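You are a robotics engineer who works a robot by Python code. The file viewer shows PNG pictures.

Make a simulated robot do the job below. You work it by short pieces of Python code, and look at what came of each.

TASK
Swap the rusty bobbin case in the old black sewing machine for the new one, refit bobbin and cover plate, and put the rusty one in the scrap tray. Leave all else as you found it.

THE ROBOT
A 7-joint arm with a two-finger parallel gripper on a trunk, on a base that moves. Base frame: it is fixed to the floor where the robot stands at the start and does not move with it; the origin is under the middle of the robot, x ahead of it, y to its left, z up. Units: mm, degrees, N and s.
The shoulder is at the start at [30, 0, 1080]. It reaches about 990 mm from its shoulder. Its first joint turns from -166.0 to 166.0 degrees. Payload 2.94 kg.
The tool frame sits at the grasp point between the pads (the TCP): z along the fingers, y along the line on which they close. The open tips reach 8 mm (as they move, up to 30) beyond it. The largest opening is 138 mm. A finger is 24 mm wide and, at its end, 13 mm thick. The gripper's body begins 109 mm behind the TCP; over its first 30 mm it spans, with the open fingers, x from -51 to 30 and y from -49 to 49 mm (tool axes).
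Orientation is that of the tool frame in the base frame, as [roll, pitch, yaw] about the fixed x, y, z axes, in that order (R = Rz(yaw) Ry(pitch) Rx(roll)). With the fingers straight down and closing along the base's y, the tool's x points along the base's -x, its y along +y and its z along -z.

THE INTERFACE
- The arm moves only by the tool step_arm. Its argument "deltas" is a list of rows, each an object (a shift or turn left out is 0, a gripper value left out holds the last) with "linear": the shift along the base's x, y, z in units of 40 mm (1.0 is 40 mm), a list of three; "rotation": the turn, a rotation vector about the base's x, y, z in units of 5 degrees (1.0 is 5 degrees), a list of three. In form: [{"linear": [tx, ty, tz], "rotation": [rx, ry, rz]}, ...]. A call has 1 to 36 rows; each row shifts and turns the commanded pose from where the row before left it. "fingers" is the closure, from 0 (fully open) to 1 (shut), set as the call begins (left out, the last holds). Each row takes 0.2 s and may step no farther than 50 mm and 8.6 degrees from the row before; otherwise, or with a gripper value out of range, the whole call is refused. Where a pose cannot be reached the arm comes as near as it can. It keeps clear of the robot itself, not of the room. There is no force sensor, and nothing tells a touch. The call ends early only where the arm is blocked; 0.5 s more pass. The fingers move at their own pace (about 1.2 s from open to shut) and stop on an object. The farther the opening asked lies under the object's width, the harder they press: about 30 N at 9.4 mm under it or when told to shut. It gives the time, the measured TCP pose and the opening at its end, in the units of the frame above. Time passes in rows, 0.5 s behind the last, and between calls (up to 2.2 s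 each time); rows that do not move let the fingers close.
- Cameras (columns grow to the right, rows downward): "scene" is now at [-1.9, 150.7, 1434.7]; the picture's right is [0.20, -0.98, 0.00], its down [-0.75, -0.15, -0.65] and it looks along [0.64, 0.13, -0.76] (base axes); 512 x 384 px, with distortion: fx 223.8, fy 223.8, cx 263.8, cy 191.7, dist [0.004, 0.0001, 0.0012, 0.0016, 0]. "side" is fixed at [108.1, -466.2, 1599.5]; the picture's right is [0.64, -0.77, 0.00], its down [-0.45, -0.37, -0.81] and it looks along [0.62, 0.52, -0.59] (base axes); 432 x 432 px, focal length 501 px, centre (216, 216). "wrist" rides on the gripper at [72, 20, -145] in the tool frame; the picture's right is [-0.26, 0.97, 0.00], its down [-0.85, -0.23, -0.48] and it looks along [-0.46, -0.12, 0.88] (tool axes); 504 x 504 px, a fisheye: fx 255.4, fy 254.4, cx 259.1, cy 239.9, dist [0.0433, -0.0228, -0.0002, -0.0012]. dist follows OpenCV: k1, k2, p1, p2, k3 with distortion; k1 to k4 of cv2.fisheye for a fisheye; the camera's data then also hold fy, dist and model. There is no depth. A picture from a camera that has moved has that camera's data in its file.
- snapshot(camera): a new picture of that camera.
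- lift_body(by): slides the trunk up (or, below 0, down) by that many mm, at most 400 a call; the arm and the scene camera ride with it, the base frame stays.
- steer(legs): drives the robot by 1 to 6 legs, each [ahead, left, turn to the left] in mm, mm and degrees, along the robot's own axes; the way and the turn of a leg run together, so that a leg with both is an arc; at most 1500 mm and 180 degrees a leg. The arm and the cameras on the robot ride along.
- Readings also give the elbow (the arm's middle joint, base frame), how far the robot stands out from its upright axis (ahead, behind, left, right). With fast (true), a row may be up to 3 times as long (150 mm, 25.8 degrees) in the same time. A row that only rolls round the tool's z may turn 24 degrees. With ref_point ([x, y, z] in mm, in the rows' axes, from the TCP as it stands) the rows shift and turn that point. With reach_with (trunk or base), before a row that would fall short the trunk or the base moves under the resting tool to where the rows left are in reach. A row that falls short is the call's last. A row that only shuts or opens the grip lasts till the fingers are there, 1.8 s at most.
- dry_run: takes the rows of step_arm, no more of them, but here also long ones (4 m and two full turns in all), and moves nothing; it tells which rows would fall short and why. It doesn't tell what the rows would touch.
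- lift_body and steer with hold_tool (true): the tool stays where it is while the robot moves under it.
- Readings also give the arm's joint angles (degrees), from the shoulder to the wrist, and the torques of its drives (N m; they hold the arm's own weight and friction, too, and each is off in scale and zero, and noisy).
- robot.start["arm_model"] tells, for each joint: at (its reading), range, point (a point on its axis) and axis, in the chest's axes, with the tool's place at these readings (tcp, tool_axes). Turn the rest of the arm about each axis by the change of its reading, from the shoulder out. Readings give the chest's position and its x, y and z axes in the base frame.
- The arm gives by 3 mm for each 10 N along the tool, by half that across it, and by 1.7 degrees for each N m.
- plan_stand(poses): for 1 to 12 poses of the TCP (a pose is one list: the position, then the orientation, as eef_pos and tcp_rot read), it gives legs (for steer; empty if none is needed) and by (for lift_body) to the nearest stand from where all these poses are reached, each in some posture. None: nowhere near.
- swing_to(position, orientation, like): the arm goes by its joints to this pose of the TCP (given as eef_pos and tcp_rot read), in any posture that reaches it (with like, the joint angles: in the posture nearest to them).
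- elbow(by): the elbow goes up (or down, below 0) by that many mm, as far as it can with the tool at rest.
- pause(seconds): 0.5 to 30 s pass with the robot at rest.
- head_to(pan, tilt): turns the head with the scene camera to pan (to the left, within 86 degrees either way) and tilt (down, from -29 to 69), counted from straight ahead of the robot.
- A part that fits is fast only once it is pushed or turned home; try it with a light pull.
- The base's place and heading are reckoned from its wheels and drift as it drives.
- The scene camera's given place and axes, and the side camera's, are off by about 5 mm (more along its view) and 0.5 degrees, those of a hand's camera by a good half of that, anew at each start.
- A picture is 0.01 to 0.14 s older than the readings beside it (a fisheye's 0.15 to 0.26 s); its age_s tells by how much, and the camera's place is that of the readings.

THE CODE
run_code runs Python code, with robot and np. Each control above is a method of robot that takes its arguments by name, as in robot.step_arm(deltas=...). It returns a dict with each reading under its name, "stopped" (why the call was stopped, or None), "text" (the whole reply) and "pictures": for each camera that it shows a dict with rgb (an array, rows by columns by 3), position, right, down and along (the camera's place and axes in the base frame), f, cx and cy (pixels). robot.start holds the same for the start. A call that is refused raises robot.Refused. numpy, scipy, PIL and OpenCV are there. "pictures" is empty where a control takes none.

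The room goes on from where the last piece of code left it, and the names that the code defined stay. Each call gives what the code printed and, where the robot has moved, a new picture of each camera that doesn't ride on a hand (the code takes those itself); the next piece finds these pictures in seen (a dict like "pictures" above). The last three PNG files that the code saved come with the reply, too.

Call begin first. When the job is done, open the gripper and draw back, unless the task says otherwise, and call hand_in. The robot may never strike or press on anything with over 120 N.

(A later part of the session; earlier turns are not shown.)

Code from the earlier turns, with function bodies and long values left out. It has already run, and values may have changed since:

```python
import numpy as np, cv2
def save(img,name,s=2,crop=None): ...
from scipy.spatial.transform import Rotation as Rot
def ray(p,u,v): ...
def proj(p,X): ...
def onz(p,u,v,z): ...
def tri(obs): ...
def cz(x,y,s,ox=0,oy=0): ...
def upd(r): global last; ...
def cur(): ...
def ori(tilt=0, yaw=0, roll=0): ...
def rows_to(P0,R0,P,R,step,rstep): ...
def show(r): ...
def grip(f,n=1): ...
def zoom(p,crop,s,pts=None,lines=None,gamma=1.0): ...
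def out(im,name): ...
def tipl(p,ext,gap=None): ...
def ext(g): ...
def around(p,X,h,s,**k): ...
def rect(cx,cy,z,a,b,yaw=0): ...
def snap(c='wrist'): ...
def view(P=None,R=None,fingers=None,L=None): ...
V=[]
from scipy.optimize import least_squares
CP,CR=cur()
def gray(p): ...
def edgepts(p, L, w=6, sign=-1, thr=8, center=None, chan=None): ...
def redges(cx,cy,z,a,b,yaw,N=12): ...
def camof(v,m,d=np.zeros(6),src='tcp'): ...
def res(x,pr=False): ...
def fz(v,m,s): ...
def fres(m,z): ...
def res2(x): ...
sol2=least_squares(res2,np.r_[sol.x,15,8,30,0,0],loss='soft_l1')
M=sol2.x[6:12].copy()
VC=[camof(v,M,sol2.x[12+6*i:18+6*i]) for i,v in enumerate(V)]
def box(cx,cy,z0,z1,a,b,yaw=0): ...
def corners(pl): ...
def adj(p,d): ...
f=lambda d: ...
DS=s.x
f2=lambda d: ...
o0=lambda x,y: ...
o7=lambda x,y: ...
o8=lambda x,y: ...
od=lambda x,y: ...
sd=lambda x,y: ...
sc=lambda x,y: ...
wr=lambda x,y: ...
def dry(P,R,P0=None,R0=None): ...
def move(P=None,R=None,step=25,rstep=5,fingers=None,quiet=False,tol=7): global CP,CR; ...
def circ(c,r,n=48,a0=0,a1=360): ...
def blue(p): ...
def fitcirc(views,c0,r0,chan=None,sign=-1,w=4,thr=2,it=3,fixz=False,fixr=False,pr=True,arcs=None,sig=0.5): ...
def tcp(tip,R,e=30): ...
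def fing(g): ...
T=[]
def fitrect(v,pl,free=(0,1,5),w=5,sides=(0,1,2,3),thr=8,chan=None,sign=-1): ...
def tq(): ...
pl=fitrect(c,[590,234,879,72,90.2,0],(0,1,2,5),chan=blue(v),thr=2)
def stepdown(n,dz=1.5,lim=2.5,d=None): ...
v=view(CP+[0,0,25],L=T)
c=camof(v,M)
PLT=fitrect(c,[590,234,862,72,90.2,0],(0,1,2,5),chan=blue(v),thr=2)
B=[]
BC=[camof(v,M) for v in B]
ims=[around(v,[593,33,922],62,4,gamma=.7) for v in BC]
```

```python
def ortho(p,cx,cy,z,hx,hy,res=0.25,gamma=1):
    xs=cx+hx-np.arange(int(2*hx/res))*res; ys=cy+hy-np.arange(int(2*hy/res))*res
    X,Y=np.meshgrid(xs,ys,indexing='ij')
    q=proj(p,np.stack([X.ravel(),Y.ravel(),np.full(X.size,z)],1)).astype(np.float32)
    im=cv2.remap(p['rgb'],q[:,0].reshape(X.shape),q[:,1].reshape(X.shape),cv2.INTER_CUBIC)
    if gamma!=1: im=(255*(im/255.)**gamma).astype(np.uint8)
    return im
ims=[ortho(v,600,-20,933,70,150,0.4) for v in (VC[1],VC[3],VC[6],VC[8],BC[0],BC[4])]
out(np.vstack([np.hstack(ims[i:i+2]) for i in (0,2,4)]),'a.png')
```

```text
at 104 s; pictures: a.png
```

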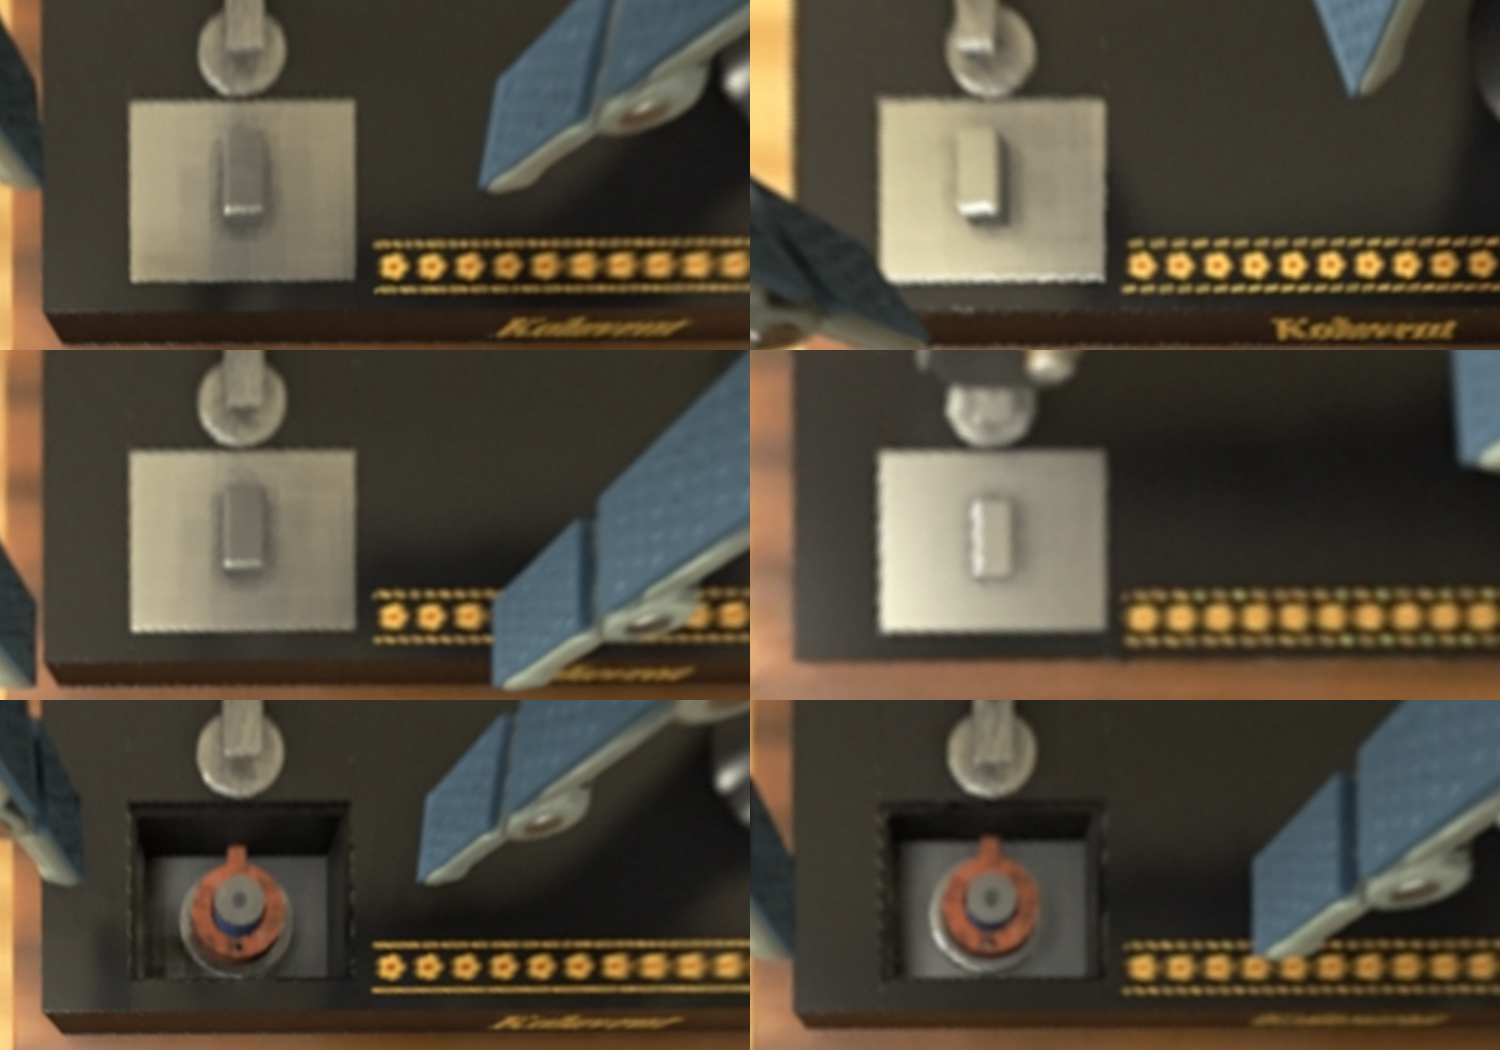

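```python
def flower(p,X):
    X=np.array(X,float); r=0.25; h=10
    for it in range(4):
        im=ortho(p,X[0],X[1],X[2],h,h,r).astype(float)
        g=im[...,0]-0.5*im[...,2]
        a=h-np.arange(im.shape[0])*r; DX,DY=np.meshgrid(a,a,indexing='ij'); rr=np.hypot(DX,DY)
        w=np.clip(g-55,0,60)*(rr<7.3)
        if w.sum()<5000: return None
        X[:2]+=[(w*DX).sum()/w.sum(),(w*DY).sum()/w.sum()]
    area=(w>20).sum()*r*r
    blu=((im[...,2]>im[...,0]-12)&(im[...,2]>75)&(rr<9)).sum()
    if not 70<area<140 or blu>10: return None
    return proj(p,X)[0]
FLW=np.array([[563.6,-27.2-15.15*i,933] for i in range(7)])
for i in range(7):
    o=[(v,*q) for v in VC for q in [flower(v,FLW[i])] if q is not None]
    X,e=tri(o); print(i,X,e); FLW[i]=X
k=np.arange(7); FLW=np.stack([np.polyval(np.polyfit(k,FLW[:,0],1),k),np.polyval(np.polyfit(k,FLW[:,1],1),k),np.full(7,FLW[:,2].mean())],1); print(FLW.round(2))
xd=fitcirc(VC,[649,33.5,933],17.5,arcs=[(75,285)]*9,sig=0.05,thr=8)
DISC=xd[:4]
def bedline(b): 
    x=np.linspace(555,680,26); return np.stack([x,b[0]+b[1]*(x-600),np.full(26,b[2])],1)
def red(p):
    if 'red' not in p: p['red']=p['rgb'][...,0].astype(float)
    return p['red']
EE=[edgepts(v,bedline([112.6,0.005,933]),3,1,15,[600,33,933],red(v)) for v in VC]
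def f(b):
    return np.array([(q[j]-pt)@n for i,(v,e) in enumerate(zip(VC,EE)) if i not in (2,5) for q in [proj(v,bedline(b))] for j,pt,n in e])/0.2
s=least_squares(f,[112.6,0.005,933],loss='cauchy'); BED=s.x; print(BED,np.median(abs(s.fun))*.2,[len(e) for e in EE])
def loc(v,pr=True,extra=None):
    d=np.zeros(6)
    for it in range(2):
        c=camof(v,M,d)
        fl=[(X,q) for X in FLW for q in [flower(c,X)] if q is not None]
        Ld=circ(DISC[:3],DISC[3],30,75,285); ed=edgepts(c,Ld,4 if it==0 else 2,-1,8,DISC[:3])
        Lb=bedline(BED); eb=edgepts(c,Lb,4 if it==0 else 2,1,15,[600,33,933],red(v))
        def f(d):
            c=camof(v,M,d); o=[]
            for X,q in fl: o+=list((proj(c,X)[0]-q)/0.2)
            q=proj(c,Ld); o+=[(q[j]-pt)@n/0.4 for j,pt,n in ed]
            q=proj(c,Lb); o+=[(q[j]-pt)@n/0.4 for j,pt,n in eb]
            return np.r_[o]
        s=least_squares(lambda d:np.r_[np.arcsinh(f(d)) if it==0 else 1.5*np.tanh(f(d)/1.5),d[:3]/1.2,d[3:]/0.1],d); d=s.x
    c=camof(v,M,d); P,R=v['tcp']; c['true']=(P+d[:3],Rot.from_rotvec(np.radians(d[3:]))*R)
    r_=f(d)
    if pr: print('loc d',d.round(2),'n',len(fl),len(ed),len(eb),'inl',(abs(r_)<2).sum(),'/',len(r_),'true-cmd',(c['true'][0]-v['cmd'][0]).round(2))
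    return c
for i in (1,6): loc(V[i]); print(sol2.x[12+6*i:18+6*i].round(2))
for v in T[:3]: loc(v)
BC=[loc(v) for v in B]
```

```text
0 [563.  -26.9 934. ] [0.1, 0.0, 0.3, 0.3, 0.1, 0.1]
1 [563.2 -41.9 934. ] [0.1, 0.1, 0.3, 0.2]
2 [563.3 -56.9 934.1] [0.1, 0.2, 0.2, 0.4, 0.2]
3 [563.4 -72.1 934. ] [0.1, 0.1, 0.0, 0.1]
4 [563.3 -87.1 934.2] [0.2, 0.2, 0.0, 0.1]
5 [ 563.4 -102.1  934.2] [0.2, 0.2, 0.1, 0.2]
6 [ 563.6 -117.1  934.2] [0.2, 0.2, 0.1, 0.2]
[[ 563.08  -26.89  934.1 ]
 [ 563.16  -41.93  934.1 ]
 [ 563.24  -56.97  934.1 ]
 [ 563.31  -72.01  934.1 ]
 [ 563.39  -87.06  934.1 ]
 [ 563.47 -102.1   934.1 ]
 [ 563.55 -117.14  934.1 ]]
circle [648.84  33.62 933.58  17.44] n [48, 48, 48, 48, 48, 48, 48, 48, 48] med 0.36 [[-0.0, -0.0, -0.0], [0.0, 0.0, -0.0], [0.0, -0.0, 0.0], [-0.0, -0.0, -0.0], [0.0, 0.0, 0.0], [-0.0, -0.0, -0.0], [-0.0, -0.0, -0.0], [-0.0, 0.0, -0.0], [0.0, 0.0, 0.0]]
[1.13118655e+02 2.80415098e-03 9.33292095e+02] 0.11012883074187015 [26, 20, 0, 19, 26, 5, 26, 26, 26]
loc d [ 0.51 -0.94 -0.02  0.02  0.01 -0.02] n 7 30 20 inl 64 / 64 true-cmd [-0.89 -0.84  0.58]
[ 0.13 -0.71  0.33 -0.01 -0.02 -0.03]
loc d [-1.14  0.88  0.28  0.02  0.03 -0.02] n 3 30 26 inl 62 / 62 true-cmd [-0.74  0.48  1.18]
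[-1.18  0.78  0.13  0.03  0.01  0.02]
loc d [ 0.28 -0.87  0.68  0.03  0.03 -0.05] n 7 22 26 inl 61 / 62 true-cmd [ 0.85 -2.53 -1.1 ]
loc d [ 1.11 -0.49  0.26  0.03  0.03 -0.06] n 7 23 26 inl 63 / 63 true-cmd [ 0.63 -1.96 -1.23]
loc d [ 0.02  0.85  0.59  0.01  0.06 -0.01] n 7 16 26 inl 56 / 56 true-cmd [ 0.54 -2.02 -0.5 ]
loc d [-0.25 -0.69  1.   -0.04  0.03  0.03] n 7 30 13 inl 57 / 57 true-cmd [ 0.05 -0.49 -1.3 ]
loc d [ 0.67  0.85  0.11  0.06 -0.02  0.03] n 7 30 10 inl 54 / 54 true-cmd [-0.13 -0.55 -2.09]
loc d [-0.03  0.09  0.2   0.02  0.01 -0.01] n 0 30 1 inl 31 / 31 true-cmd [-0.23 -0.21 -1.6 ]
loc d [-0.69 -1.94  1.56  0.06 -0.04  0.03] n 7 30 19 inl 63 / 63 true-cmd [-0.39 -1.24 -1.14]
loc d [ 0.14 -0.02  0.4  -0.03 -0.    0.01] n 6 30 17 inl 59 / 59 true-cmd [ 0.64 -0.22 -1.2 ]
loc d [ 1.99 -0.69  1.59 -0.01 -0.07 -0.03] n 0 30 26 inl 56 / 56 true-cmd [ 1.19 -0.79 -2.81]
at 104 s; pictures: none, as the robot has not moved
```

```python
orgB=[(195,130),(199,133),(192,162),(224,154),(209,156),(204,118)]
def ob(i,x,y): return (BC[i],*cz(x-496*(i%3),y-496*(i//3),4,*orgB[i]))
print('bobbin hole',tri([ob(0,256,267),ob(1,746,271),ob(2,1245,267),ob(3,257,764),ob(4,749,755),ob(5,1244,744)]))
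print('dot',tri([ob(0,233,187),ob(1,725,202),ob(2,1200,218),ob(3,275,700),ob(4,734,698)]))
print('lug end',tri([ob(0,286,348),ob(1,767,321),ob(2,1315,295),ob(3,215,821),ob(4,770,828),ob(5,1263,806)]))
print('floor BR',tri([ob(0,119,375),ob(1,609,335),ob(2,1223,342),ob(3,84,785),ob(4,648,851),ob(5,1165,836)]))
print('floor BL',tri([ob(0,450,290),ob(1,920,255),ob(3,332,815),ob(4,893,792)]))
print('rim BR',tri([ob(0,114,450),ob(1,606,420),ob(2,1227,414),ob(3,56,853),ob(4,642,897)]))
print('rim BL',tri([ob(0,494,356),ob(1,964,331),ob(2,1471,250),ob(3,363,885),ob(4,921,826)]))
def rust(p):
    a=p['rgb'].astype(float); return a[...,0]-a[...,2]*0.5-a[...,1]*0.5
def green(p):
    a=p['rgb'].astype(float); return a[...,1]-0.3*a[...,2]
xb=fitcirc(BC,[593.6,33.3,929],10,green,w=3,thr=2,sig=0.1)
xr=fitcirc(BC,[593.6,33.3,922],19.7,rust,w=3,thr=2,sig=0.1,arcs=[(25,335)]*6)
ims=[around(v,[593,33,920],41,6,gamma=.7,lines=[circ(xb[:3],xb[3]),circ(xr[:3],xr[3]),circ([xr[0],xr[1],914],25)]) for v in BC]
out(np.vstack([np.hstack(ims[i:i+3]) for i in (0,3)]),'a.png')
```

```text
bobbin hole (array([593.9,  33.3, 927.9]), [0.2, 0.1, 0.1, 0.0, 0.4, 0.4])
dot (array([577.9,  33.3, 921.4]), [0.4, 0.3, 0.6, 0.1, 0.6])
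lug end (array([623.3,  33.1, 920.1]), [0.5, 0.3, 0.8, 0.5, 0.2, 1.2])
floor BR (array([626.2,  -7.7, 910.5]), [1.1, 1.0, 1.5, 4.7, 0.8, 4.2])
floor BL (array([627.7,  73.9, 907.7]), [0.5, 0.4, 0.2, 0.2])
rim BR (array([629.8, -10.9, 932.6]), [0.3, 0.9, 0.2, 0.5, 0.3])
rim BL (array([628.4,  78.3, 933.4]), [0.1, 0.1, 0.3, 0.5, 0.7])
circle [593.89  33.02 928.22  10.35] n [48, 43, 44, 48, 48, 48] med 0.53 [[-0.1, -0.0, -0.1], [0.0, 0.0, 0.0], [0.0, -0.0, 0.1], [-0.0, 0.0, -0.0], [-0.0, 0.0, -0.0], [0.1, 0.0, 0.0]]
circle [593.8   32.97 921.69  20.04] n [48, 47, 48, 48, 48, 48] med 0.4 [[-0.1, 0.0, -0.1], [0.0, -0.0, 0.0], [0.1, 0.0, 0.1], [-0.0, -0.0, -0.0], [-0.2, 0.0, -0.0], [0.1, 0.0, -0.0]]
crop origin 217 149 scale 6
crop origin 218 152 scale 6
crop origin 212 182 scale 6
crop origin 246 174 scale 6
crop origin 230 176 scale 6
crop origin 225 137 scale 6
at 104 s; pictures: a.png
```

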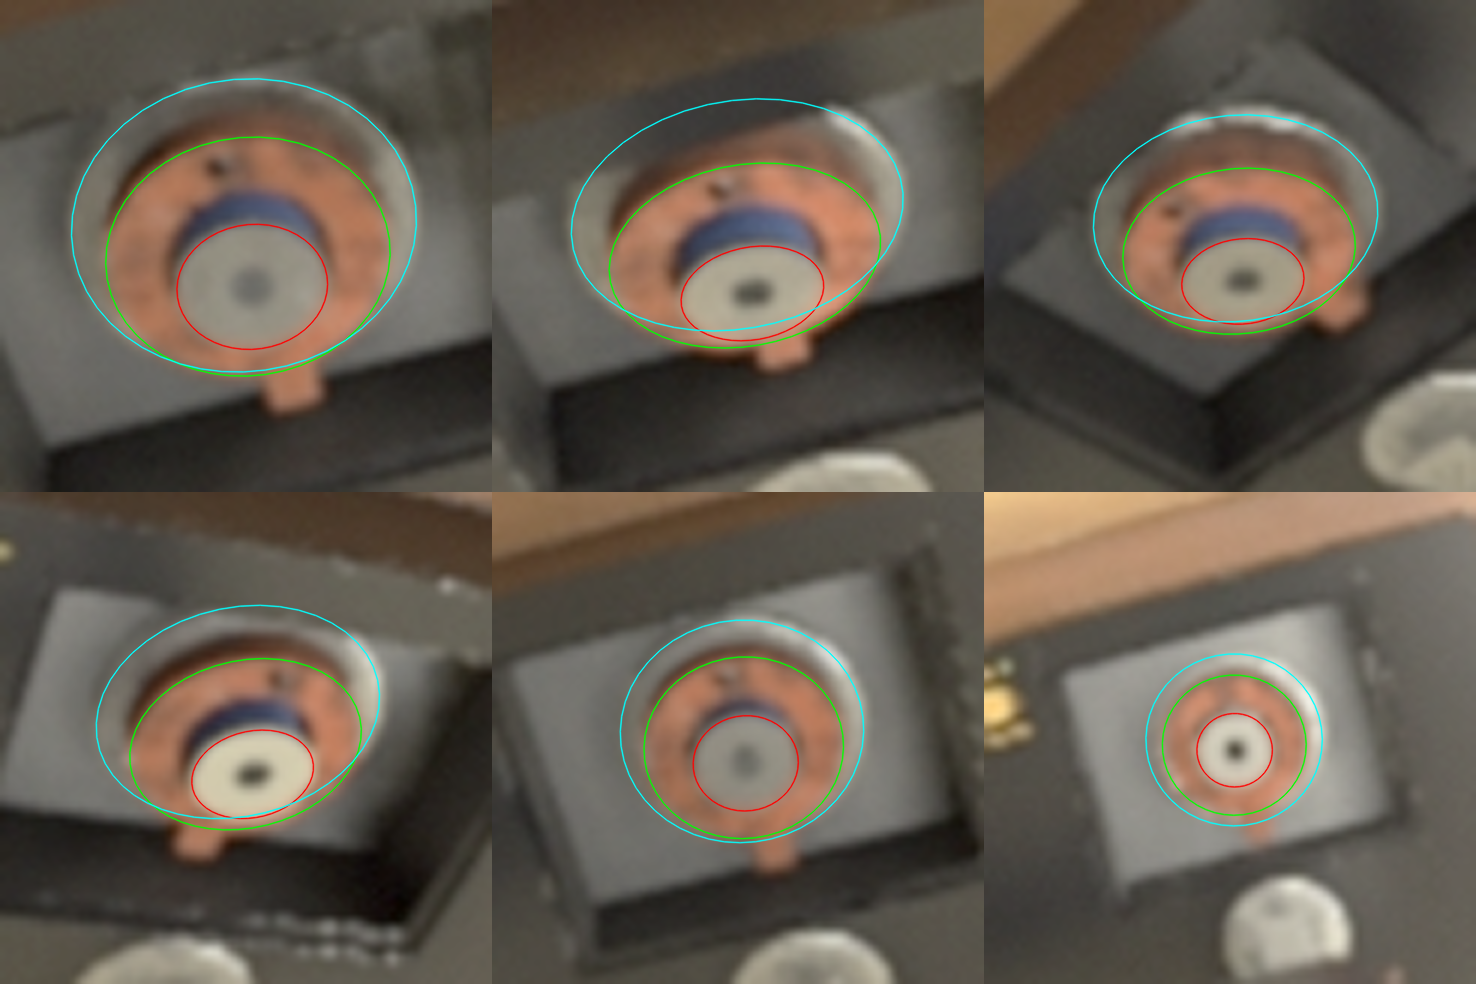

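```python
CEN=np.array([593.85,33.1,0]); RP=ori(15,0.3)
def servo(tip,R,e=30,n=2,tol=0.35,L=None):
    # drive the true fingertip centre to tip, judged against the machine's markings
    global OFF
    for i in range(n+1):
        v=view(tcp(tip,R,e)-OFF,R,L=T); c=loc(v)
        tp=c['true'][0]+c['true'][1].apply([0,0,e]); err=tp-np.array(tip); OFF=OFF+err*(1 if i<n else 0)
        print('  tip',tp.round(2),'err',err.round(2))
        if np.abs(err[:2]).max()<tol and abs(err[2])<1: OFF=OFF-err*(1 if i<n else 0); break
    return c
OFF=np.array([0.4,-0.6,-1.2])
move([520,33,1180],ori(5)); move([540,33,1050],RP,fingers=fing(31))
move(tcp([596.8,33.1,960],RP)-OFF,RP)
c=servo([596.8,33.1,936],RP)
def pic(c,X,lines=(),h=58,s=6,g=.7,name='a.png',hs=58):
    out(np.hstack([around(c,X,h,s,gamma=g,lines=list(lines) or None),around(adj(c['side'],DS),np.array(X)+[0,0,55],hs,s*h//hs,gamma=g)]),name)
pic(c,[593,33,930],[circ([593.85,33.1,928.1],10.3)])
```

```text
t 105.1 pos [520.9, 31.0, 1177.7] rot [179.9, 5.3, -180.0] gap 110.6 stop None
   err [ 0.9 -2.  -2.3] [ 0.1  -0.3   0.01]
t 106.8 pos [539.0, 33.0, 1048.5] rot [-179.7, 15.2, -179.4] gap 31.4 stop None
   err [-1.   0.  -1.5] [-0.29 -0.2   0.22]
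t 108.1 pos [588.7, 34.0, 987.4] rot [-179.7, 15.1, -179.4] gap 31.4 stop None
   err [ 0.1  0.3 -2.8] [-0.29 -0.1   0.22]
view [587.8  33.7 963.8] err [-0.8  0.  -2.4] [-0.29 -0.2   0.22] cam [  70.9   20.  -143.7] gap 31.4
loc d [ 0.74 -0.08  0.16 -0.01  0.06  0.01] n 7 30 26 inl 67 / 70 true-cmd [-0.1  -0.04 -2.21]
  tip [596.37  33.54 935.01] err [-0.43  0.44 -0.99]
view [589.   34.  964.9] err [-0.1  0.8 -2.3] [-0.29 -0.2   0.22] cam [  70.9   18.3 -144.2] gap 31.4
loc d [ 0.28 -0.73 -0.16 -0.01  0.07  0.01] n 7 30 26 inl 65 / 70 true-cmd [ 0.21  0.05 -2.43]
  tip [597.11  33.19 935.79] err [ 0.31  0.09 -0.21]
crop origin 200 148 scale 6
crop origin 113 205 scale 6
at 111 s; pictures: scene, side, a.png
```

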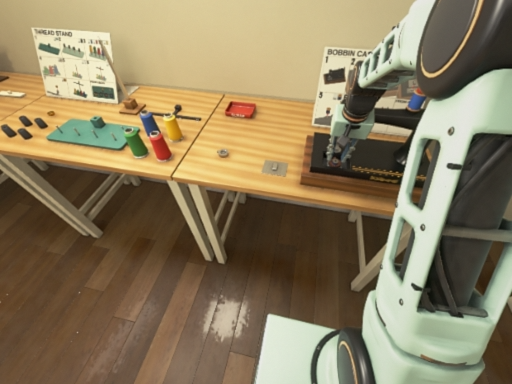

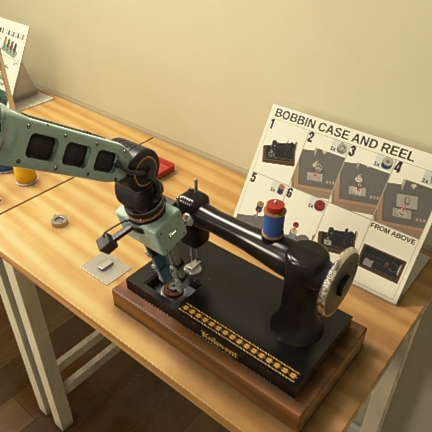

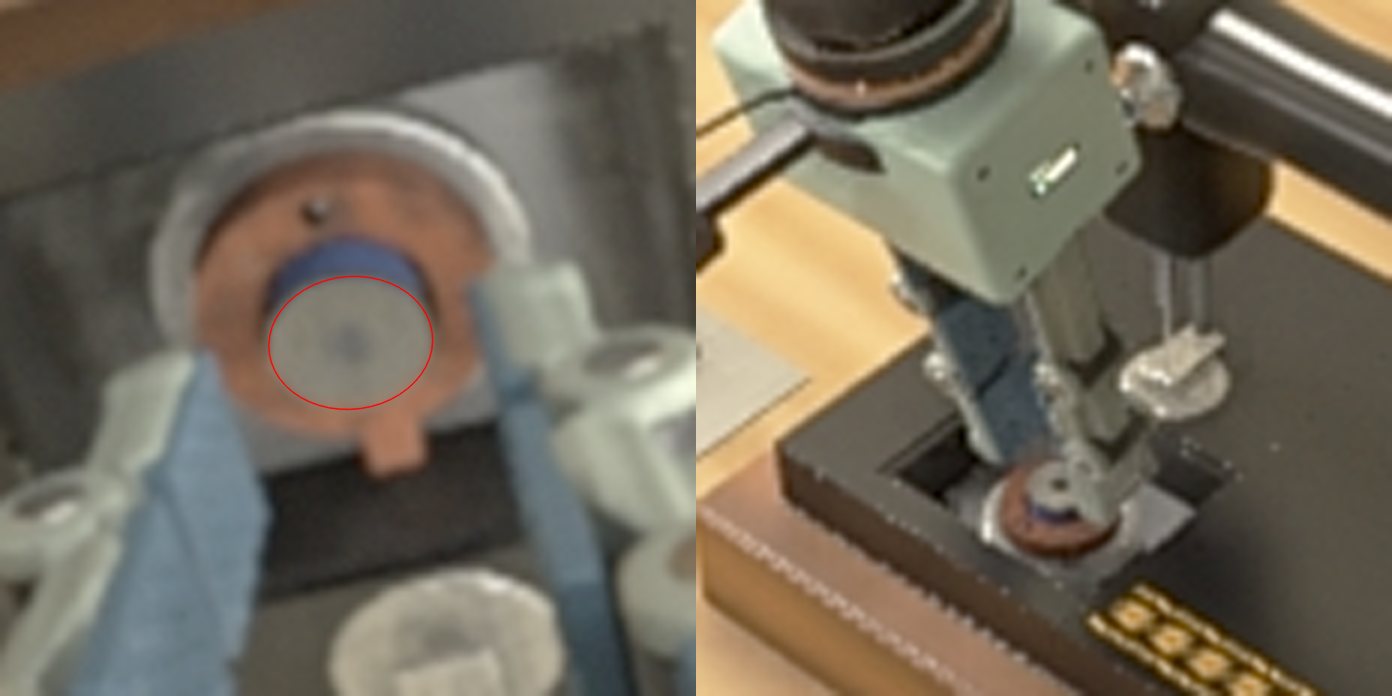

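```python
move(CP+[0,0,-6],step=3); tq()
hit=stepdown(7,1.0,lim=1.0)
v=view(L=T); c=loc(v); print(hit,'tip',(c['true'][0]+c['true'][1].apply([0,0,ext(v['gap'])])).round(2)); tq()
pic(c,[593,33,930],[circ([593.85,33.1,928.1],10.3)])
```

```text
t 111.5 pos [588.2, 32.7, 957.4] rot [-179.7, 15.1, -179.4] gap 31.4 stop None
   err [-0.9 -0.5 -3.8] [-0.29 -0.1   0.22]
   tq [-0.62, -16.87, -0.63, -8.31, -0.15, -0.33, -0.02]
cmd [589.1  33.2 960.2] meas [590.   33.7 957.1] rot [-179.7, 15.1, -179.4] gap 31.4 tq [ -0.73 -16.5   -0.72  -8.29  -0.15  -0.34   0.  ]
cmd [589.1  33.2 959.2] meas [589.8  33.3 957.5] rot [-179.8, 15.2, -179.4] gap 31.4 tq [ -1.11 -16.95  -0.77  -8.66  -0.27  -0.15   0.03]
cmd [589.1  33.2 958.2] meas [589.3  32.3 954.8] rot [-179.7, 15.2, -179.4] gap 31.4 tq [ -0.66 -16.28  -0.75  -8.57  -0.14  -0.35  -0.02]
cmd [589.1  33.2 957.2] meas [587.8  32.4 954.5] rot [-179.7, 15.2, -179.4] gap 31.4 tq [ -0.55 -16.38  -0.59  -7.89  -0.09  -0.22  -0.07]
cmd [589.1  33.2 956.2] meas [587.8  32.4 954.4] rot [-179.8, 15.2, -179.4] gap 31.4 tq [ -0.63 -14.98  -0.62  -7.49  -0.14  -0.3   -0.04]
view [587.7  32.4 954.3] err [-1.4 -0.8 -1.9] [-0.19 -0.2   0.25] cam [  70.8   18.6 -144.9] gap 31.4
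loc d [ 1.57  0.26  0.12 -0.04  0.08 -0.02] n 7 30 26 inl 65 / 70 true-cmd [ 0.21 -0.56 -1.76]
True tip [597.06  32.62 925.59]
   tq [-0.8, -15.2, -0.65, -7.18, -0.16, 0.08, -0.01]
crop origin 201 156 scale 6
crop origin 113 205 scale 6
at 115 s; pictures: scene, side, a.png
```

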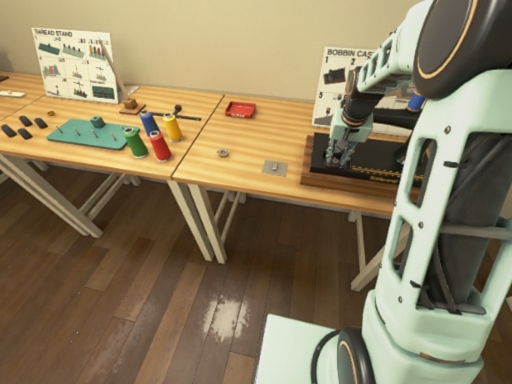

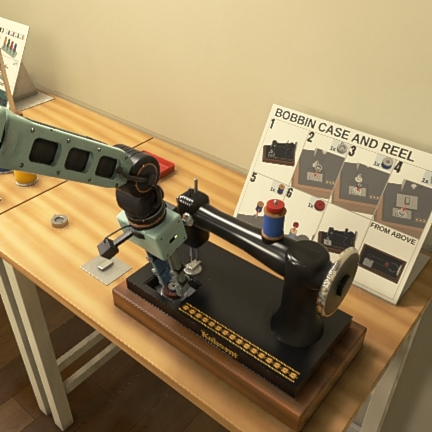

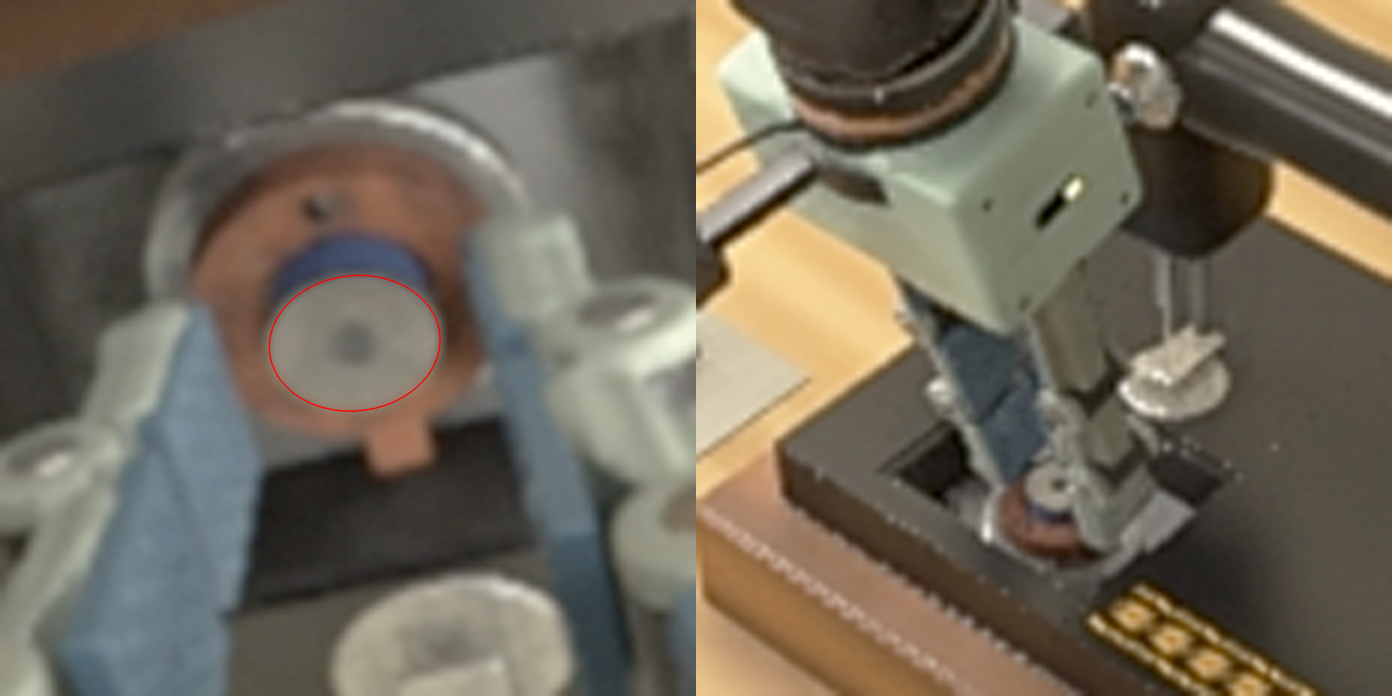

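```python
move(CP+[0,0.3,0.3],step=3)
grip(fing(12),4); tq()
v=view(L=T); c0=loc(v); BOB_GRIP=c0; print('tip',(c0['true'][0]+c0['true'][1].apply([0,0,ext(v['gap'])])).round(2))
for dz in (2,3,4):
    move(CP+[0,0,dz],step=2); tq()
v=view(CP+[0,0,12],L=T); c=loc(v)
out(np.hstack([around(c0,[593,33,930],58,6,gamma=.7),around(c,[593,33,945],58,6,gamma=.7)]),'a.png')
out(around(adj(v['side'],DS),[593,33,940],40,12,gamma=.7),'b.png')
```

```text
t 115.3 pos [587.7, 32.4, 954.3] rot [-179.8, 15.2, -179.5] gap 31.4 stop None
   err [-1.4 -1.1 -2.2] [-0.19 -0.2   0.15]
t 116.9 pos [589.3, 33.3, 954.4] rot [-180.0, 15.1, -179.5] gap 20.5 stop None
   tq [-0.64, -15.22, -0.79, -7.83, -0.21, -0.36, -0.01]
view [589.3  33.3 954.4] err [ 0.2 -0.2 -2.1] [ 0.  -0.1  0.2] cam [  71.8   19.2 -143.2] gap 20.5
loc d [-0.25 -0.17 -0.37 -0.07  0.09  0.04] n 7 19 26 inl 59 / 59 true-cmd [-0.01 -0.39 -2.44]
tip [596.63  33.17 925.76]
t 118.7 pos [588.6, 34.0, 955.2] rot [-179.9, 15.2, -179.5] gap 20.5 stop None
   err [-0.5  0.5 -3.3] [-0.1  -0.2   0.17]
   tq [-0.97, -16.14, -0.81, -8.54, -0.17, -0.2, 0.02]
t 119.3 pos [590.2, 33.5, 958.4] rot [-179.9, 15.2, -179.5] gap 20.5 stop None
   err [ 1.1 -0.  -3.1] [-0.1  -0.2   0.17]
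   tq [-0.78, -16.59, -0.78, -8.63, -0.17, -0.29, 0.0]
t 119.9 pos [589.4, 33.6, 963.0] rot [-179.9, 15.2, -179.5] gap 20.5 stop None
   err [ 0.3  0.1 -2.5] [-0.1  -0.2   0.17]
   tq [-0.97, -16.33, -0.94, -8.75, -0.21, -0.2, 0.02]
view [589.3  32.5 975.5] err [ 0.2 -1.  -2. ] [-0.1  -0.2   0.17] cam [  73.4   19.1 -143.7] gap 20.5
loc d [-0.35 -0.35 -0.63 -0.03  0.06  0.03] n 7 18 26 inl 58 / 58 true-cmd [-0.11 -1.38 -2.6 ]
crop origin 201 157 scale 6
crop origin 202 151 scale 6
crop origin 133 241 scale 12
at 121 s; pictures: scene, side, a.png, b.png
```

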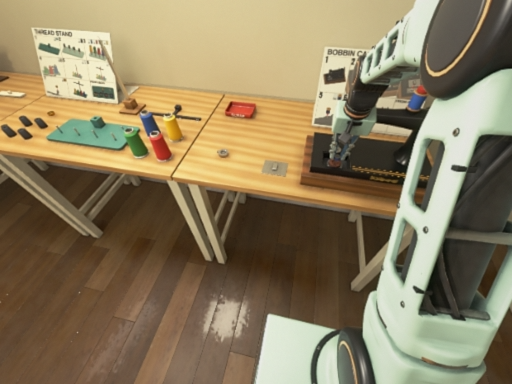

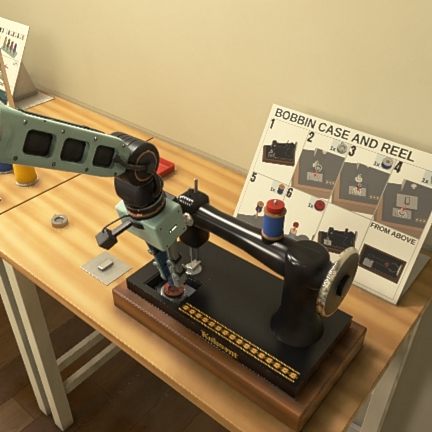

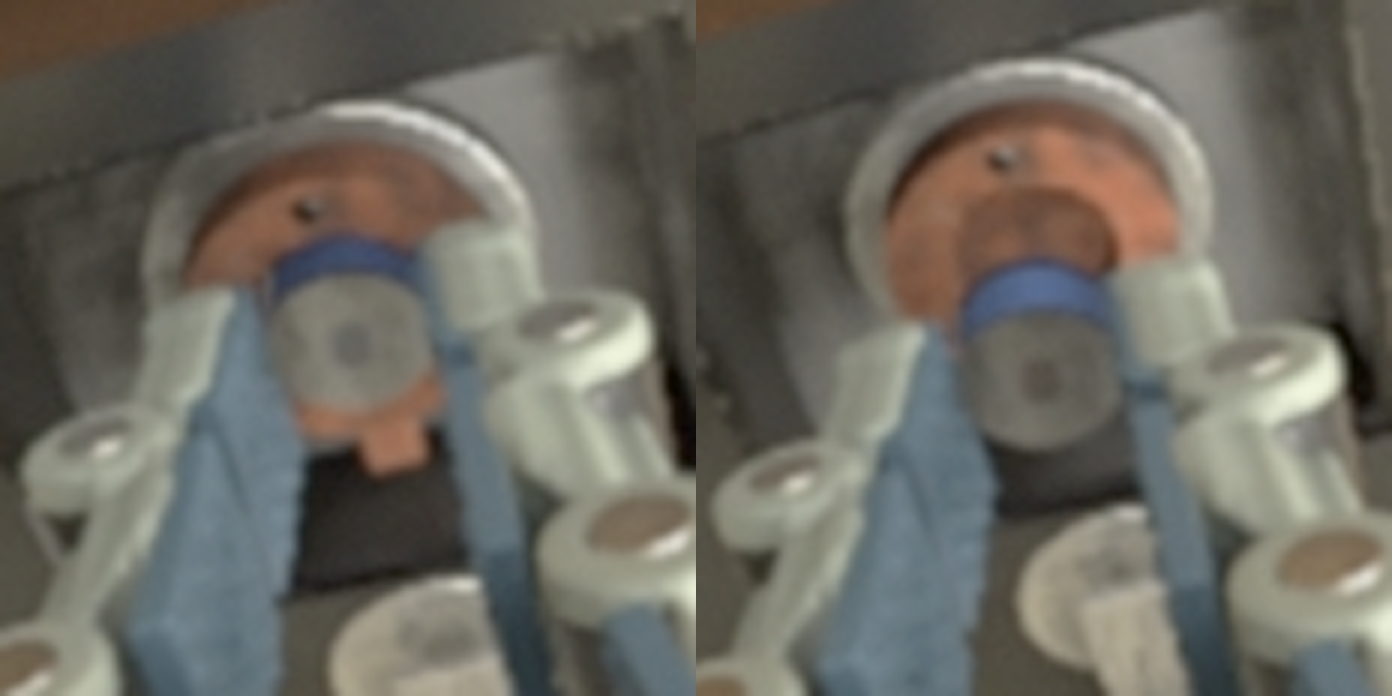

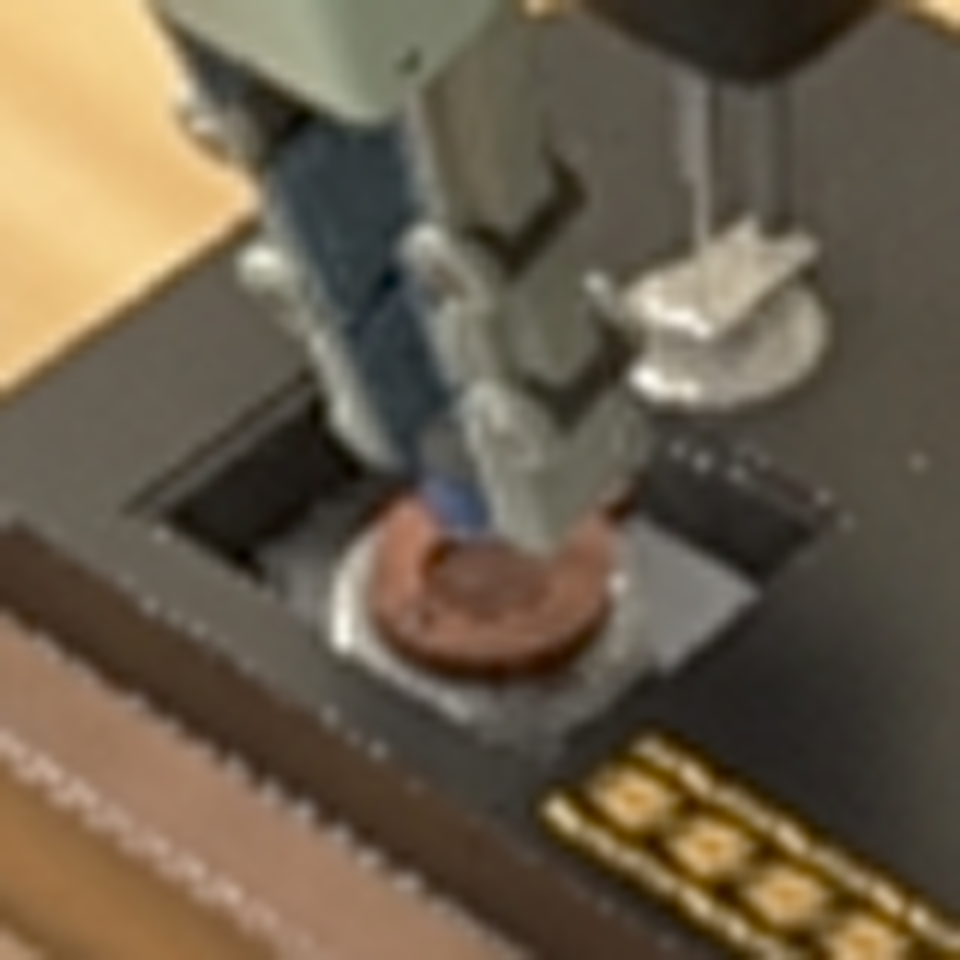

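```python
move(CP+[-12,0,25],step=8)
move([582,335,1000],step=15)
move([582,335,908],step=10); upd(robot.pause(seconds=0.5)); tq()
hit=stepdown(14,1.0,lim=1.0)
v=view(L=T); c=camof(v,M); tq()
pic(c,[586,334,870])
```

```text
t 122.6 pos [577.3, 32.7, 999.8] rot [-179.9, 15.2, -179.5] gap 20.5 stop None
   err [ 0.2 -0.8 -2.7] [-0.1  -0.2   0.17]
t 127.3 pos [581.5, 335.8, 996.4] rot [-179.7, 14.9, -179.4] gap 20.5 stop None
   err [-0.5  0.8 -3.6] [-0.29  0.1   0.22]
t 129.7 pos [581.7, 335.0, 906.2] rot [-179.8, 15.0, -179.4] gap 20.5 stop None
   err [-0.3  0.  -1.8] [-0.19 -0.    0.25]
   tq [-0.69, -21.48, -1.12, -8.78, -0.38, -0.15, -0.02]
cmd [582. 335. 907.] meas [582.6 335.2 905. ] rot [-179.8, 15.0, -179.4] gap 20.5 tq [-8.300e-01 -2.136e+01 -1.140e+00 -8.440e+00 -3.800e-01 -1.900e-01
  1.000e-02]
cmd [582. 335. 906.] meas [581.7 335.4 903.2] rot [-179.8, 15.0, -179.4] gap 20.5 tq [ -0.9  -21.42  -1.2   -8.38  -0.39  -0.25   0.04]
cmd [582. 335. 905.] meas [581.3 336.4 903.8] rot [-179.8, 15.0, -179.4] gap 20.5 tq [ -0.85 -21.39  -1.12  -8.54  -0.38  -0.17   0.  ]
cmd [582. 335. 904.] meas [581.3 335.9 901.2] rot [-179.8, 15.0, -179.4] gap 20.5 tq [-8.700e-01 -2.138e+01 -1.210e+00 -8.440e+00 -3.800e-01 -1.800e-01
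  1.000e-02]
cmd [582. 335. 903.] meas [582.6 334.8 899.8] rot [-179.8, 15.0, -179.4] gap 20.5 tq [-8.100e-01 -2.138e+01 -1.230e+00 -8.430e+00 -3.900e-01 -2.000e-01
  1.000e-02]
cmd [582. 335. 902.] meas [581.3 337.  899.5] rot [-179.8, 15.0, -179.4] gap 20.5 tq [ -0.85 -21.37  -1.33  -8.35  -0.4   -0.23   0.03]
cmd [582. 335. 901.] meas [581.3 336.9 899.5] rot [-179.8, 15.0, -179.4] gap 20.5 tq [ -0.72 -21.52  -1.15  -8.63  -0.36  -0.18   0.  ]
cmd [582. 335. 900.] meas [580.3 336.3 896.9] rot [-179.8, 15.0, -179.4] gap 20.5 tq [-9.200e-01 -2.136e+01 -1.270e+00 -8.390e+00 -4.000e-01 -2.200e-01
  2.000e-02]
cmd [582. 335. 899.] meas [581.2 335.7 896.7] rot [-179.8, 15.0, -179.4] gap 20.5 tq [ -0.84 -21.33  -1.24  -8.44  -0.38  -0.17   0.  ]
cmd [582. 335. 898.] meas [581.9 335.6 895.8] rot [-179.8, 15.0, -179.4] gap 20.5 tq [ -0.47 -20.86  -0.93  -8.    -0.31  -0.24  -0.05]
cmd [582. 335. 897.] meas [581.9 335.6 895.8] rot [-179.9, 15.1, -179.4] gap 20.5 tq [  0.41 -19.16  -1.36  -6.8   -0.42   0.02  -0.07]
view [581.9 335.5 895.8] err [-0.1  0.5 -1.2] [ 0.  -0.1  0.2] cam [  71.7   19.2 -144.4] gap 20.5
   tq [-0.02, -19.04, -1.64, -6.94, -0.49, 0.08, -0.01]
crop origin 199 156 scale 6
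crop origin 14 169 scale 6
at 136 s; pictures: scene, side, a.png
```

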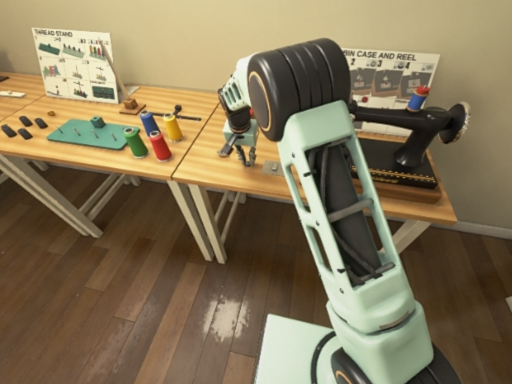

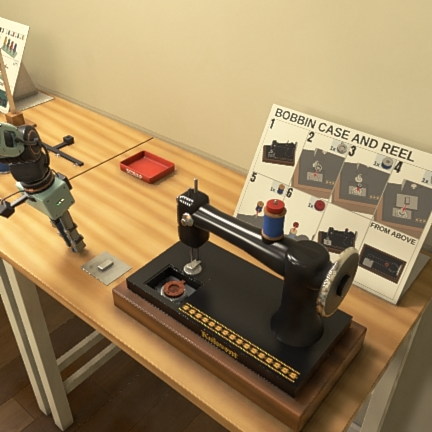

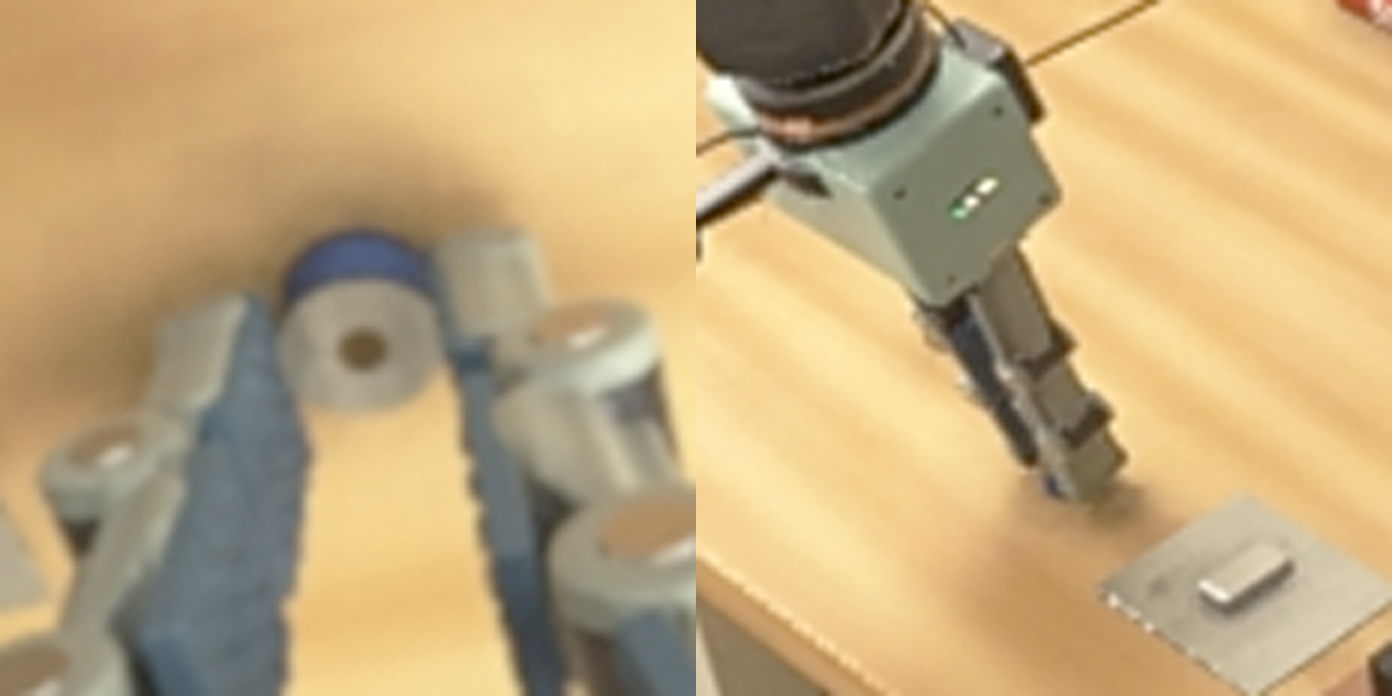

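```python
np.set_printoptions(suppress=True,linewidth=160)
move([582,335,898.3],step=3); BOB_TAB_CMD=CP.copy(); BOB_TAB_V=v
grip(fing(32),3)
move(CP+[0,0,15],step=5)
v=view(CP+[0,0,15],L=T); c=camof(v,M); out(around(c,[586,334,870],58,6),'b.png')
move([560,335,1010],fingers=fing(48))
move([560,33,1010])
move(tcp([596.3,33.1,955],RP)-OFF,RP)
c=servo([596.3,33.1,936],RP)
pic(c,[593,33,925],[circ([593.85,33.1,921.6],20)],h=70,s=5,hs=70)
```

```text
t 136.5 pos [581.9, 335.5, 895.8] rot [-179.8, 15.0, -179.4] gap 20.5 stop None
   err [-0.1  0.5 -2.5] [-0.19 -0.    0.25]
t 137.5 pos [581.7, 335.5, 895.8] rot [-179.8, 15.0, -179.4] gap 31.6 stop None
t 138.4 pos [580.9, 336.2, 911.9] rot [-179.9, 15.0, -179.5] gap 31.6 stop None
   err [-1.1  1.2 -1.4] [-0.1  -0.    0.17]
view [581.3 336.1 925.6] err [-0.7  1.1 -2.7] [-0.19 -0.    0.25] cam [  71.4   18.9 -144.7] gap 31.6
crop origin 196 134 scale 6
t 141.0 pos [559.5, 334.5, 1006.2] rot [-179.8, 15.0, -179.4] gap 47.5 stop None
   err [-0.5 -0.5 -3.8] [-0.19 -0.    0.25]
t 144.0 pos [559.7, 32.8, 1006.8] rot [180.0, 15.0, -179.4] gap 47.5 stop None
   err [-0.3 -0.2 -3.2] [-0.   0.   0.3]
t 144.8 pos [587.5, 34.0, 984.0] rot [-179.8, 15.1, -179.4] gap 47.5 stop None
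   err [-1.1  0.8 -2.2] [-0.19 -0.1   0.25]
view [588.2  33.4 965.3] err [-0.4  0.2 -1.9] [-0.19 -0.2   0.25] cam [  70.6   19.7 -144. ] gap 47.5
loc d [ 0.23  0.38 -0.23 -0.02  0.07  0.01] n 7 30 26 inl 70 / 70 true-cmd [-0.13  0.55 -2.1 ]
  tip [596.26  33.74 936.11] err [-0.04  0.64  0.11]
view [588.3  33.3 965.4] err [-0.3  0.7 -1.7] [-0.19 -0.2   0.25] cam [  71.6   18.9 -145.6] gap 47.5
loc d [ 0.29 -0.48 -0.31 -0.02  0.06  0.01] n 7 30 26 inl 70 / 70 true-cmd [-0.01  0.24 -1.97]
  tip [596.42  32.79 936.13] err [ 0.12 -0.31  0.13]
crop origin 188 132 scale 5
crop origin 101 195 scale 5
at 148 s; pictures: scene, side, b.png, a.png
```

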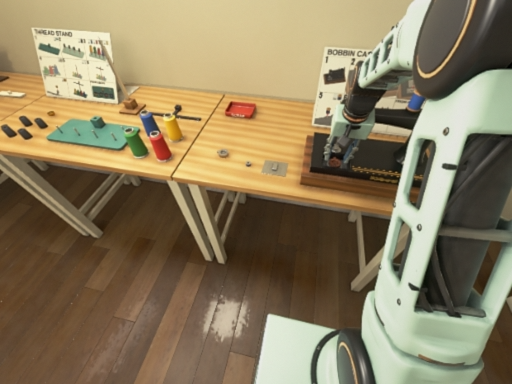

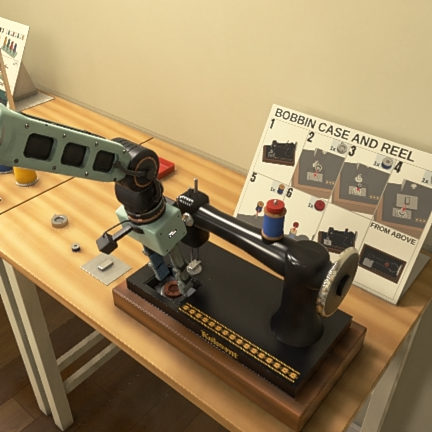

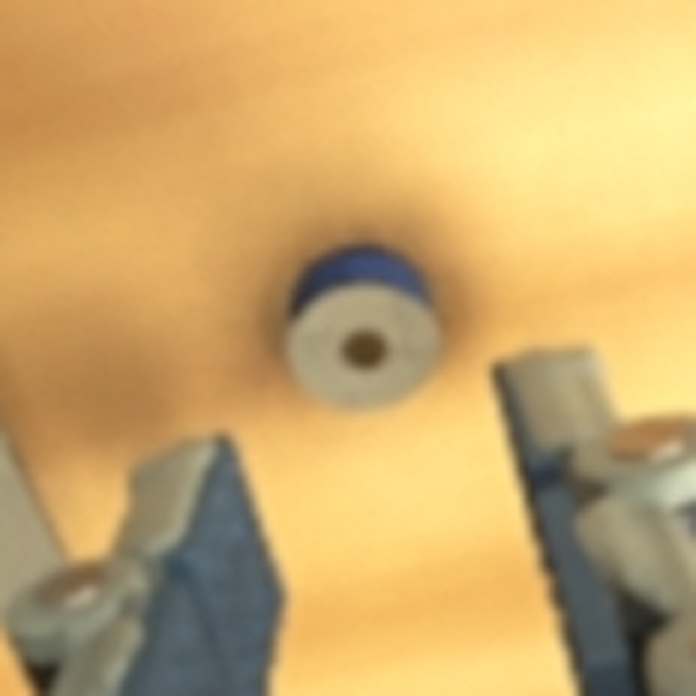

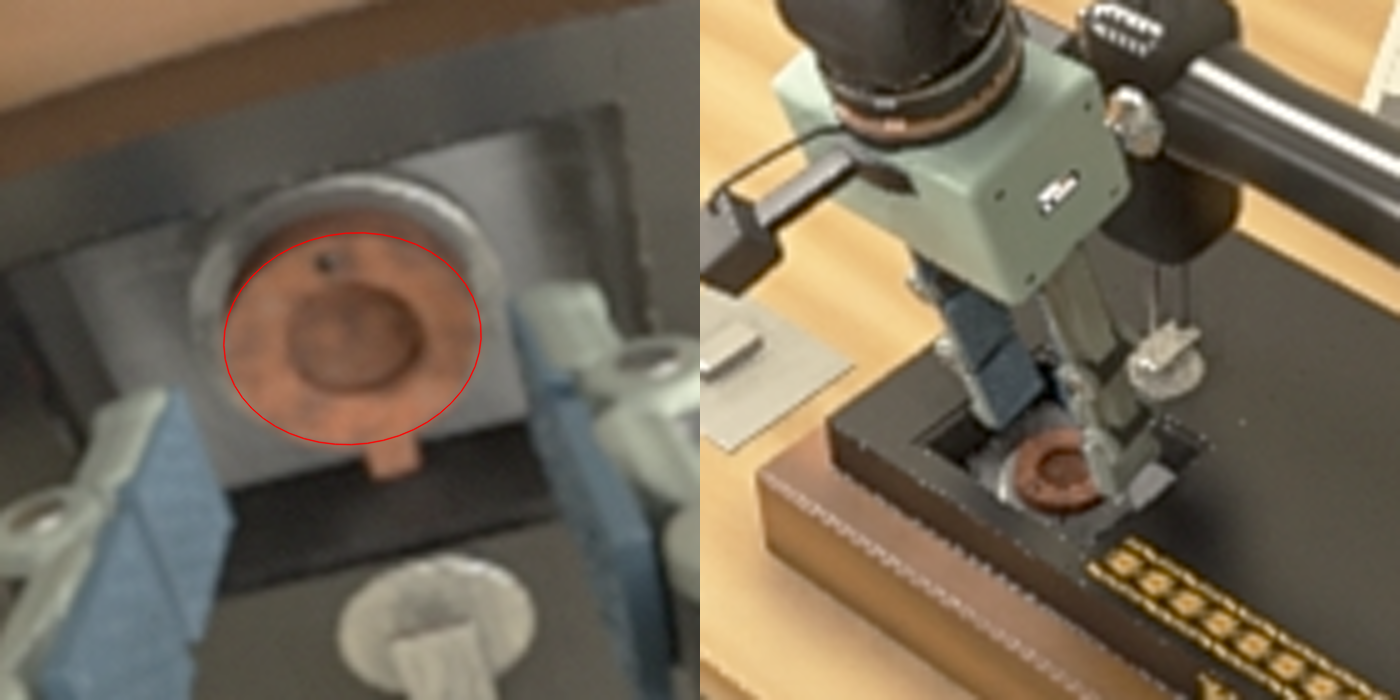

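```python
RUST_V0=c
grip(fing(44),2)
move(CP+[0,0.2,-8],step=3); tq()
move(CP+[0,0,-5],step=2); tq()
hit=stepdown(8,1.0,lim=1.0)
v=view(L=T); c=loc(v); print(hit,'tip',(c['true'][0]+c['true'][1].apply([0,0,ext(v['gap'])])).round(2)); tq()
pic(c,[593,33,925],[circ([593.85,33.1,921.6],20)],h=70,s=5,hs=70)
```

```text
t 148.1 pos [588.3, 33.3, 965.4] rot [-179.8, 15.2, -179.4] gap 43.5 stop None
t 149.1 pos [587.8, 34.5, 956.2] rot [-179.8, 15.1, -179.4] gap 43.5 stop None
   err [-0.8  1.7 -2.9] [-0.19 -0.1   0.25]
   tq [-1.01, -16.9, -0.83, -8.4, -0.17, -0.27, 0.03]
t 149.9 pos [589.0, 34.3, 951.8] rot [-179.8, 15.2, -179.4] gap 43.5 stop None
   err [ 0.4  1.5 -2.3] [-0.19 -0.2   0.25]
   tq [-0.39, -16.44, -0.78, -8.29, -0.09, -0.29, -0.05]
cmd [588.6  32.8 953.1] meas [588.3  34.6 950.5] rot [-179.8, 15.2, -179.4] gap 43.5 tq [ -0.76 -16.42  -0.8   -8.21  -0.13  -0.34  -0.02]
cmd [588.6  32.8 952.1] meas [588.5  34.2 948.8] rot [-179.8, 15.2, -179.4] gap 43.5 tq [ -0.73 -16.49  -0.86  -8.2   -0.14  -0.35  -0.02]
cmd [588.6  32.8 951.1] meas [587.6  33.7 948.5] rot [-179.8, 15.2, -179.4] gap 43.5 tq [ -0.65 -16.49  -0.84  -8.15  -0.12  -0.34  -0.01]
cmd [588.6  32.8 950.1] meas [589.1  34.2 946.7] rot [-179.8, 15.2, -179.4] gap 43.5 tq [ -1.05 -16.5   -1.    -8.04  -0.23  -0.22   0.05]
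cmd [588.6  32.8 949.1] meas [589.1  34.3 946.7] rot [-179.8, 15.2, -179.4] gap 43.5 tq [ -0.89 -15.11  -0.87  -7.43  -0.18  -0.29   0.04]
view [589.1  34.3 946.7] err [ 0.5  1.5 -2.4] [-0.29 -0.2   0.22] cam [  72.9   19.1 -144.6] gap 43.5
loc d [-0.93 -0.59  0.77 -0.04  0.08  0.06] n 7 30 26 inl 70 / 70 true-cmd [-0.43  0.94 -1.59]
True tip [595.99  33.63 918.53]
   tq [-0.71, -15.13, -0.88, -7.11, -0.1, 0.04, 0.0]
crop origin 189 147 scale 5
crop origin 101 195 scale 5
at 153 s; pictures: scene, side, a.png
```

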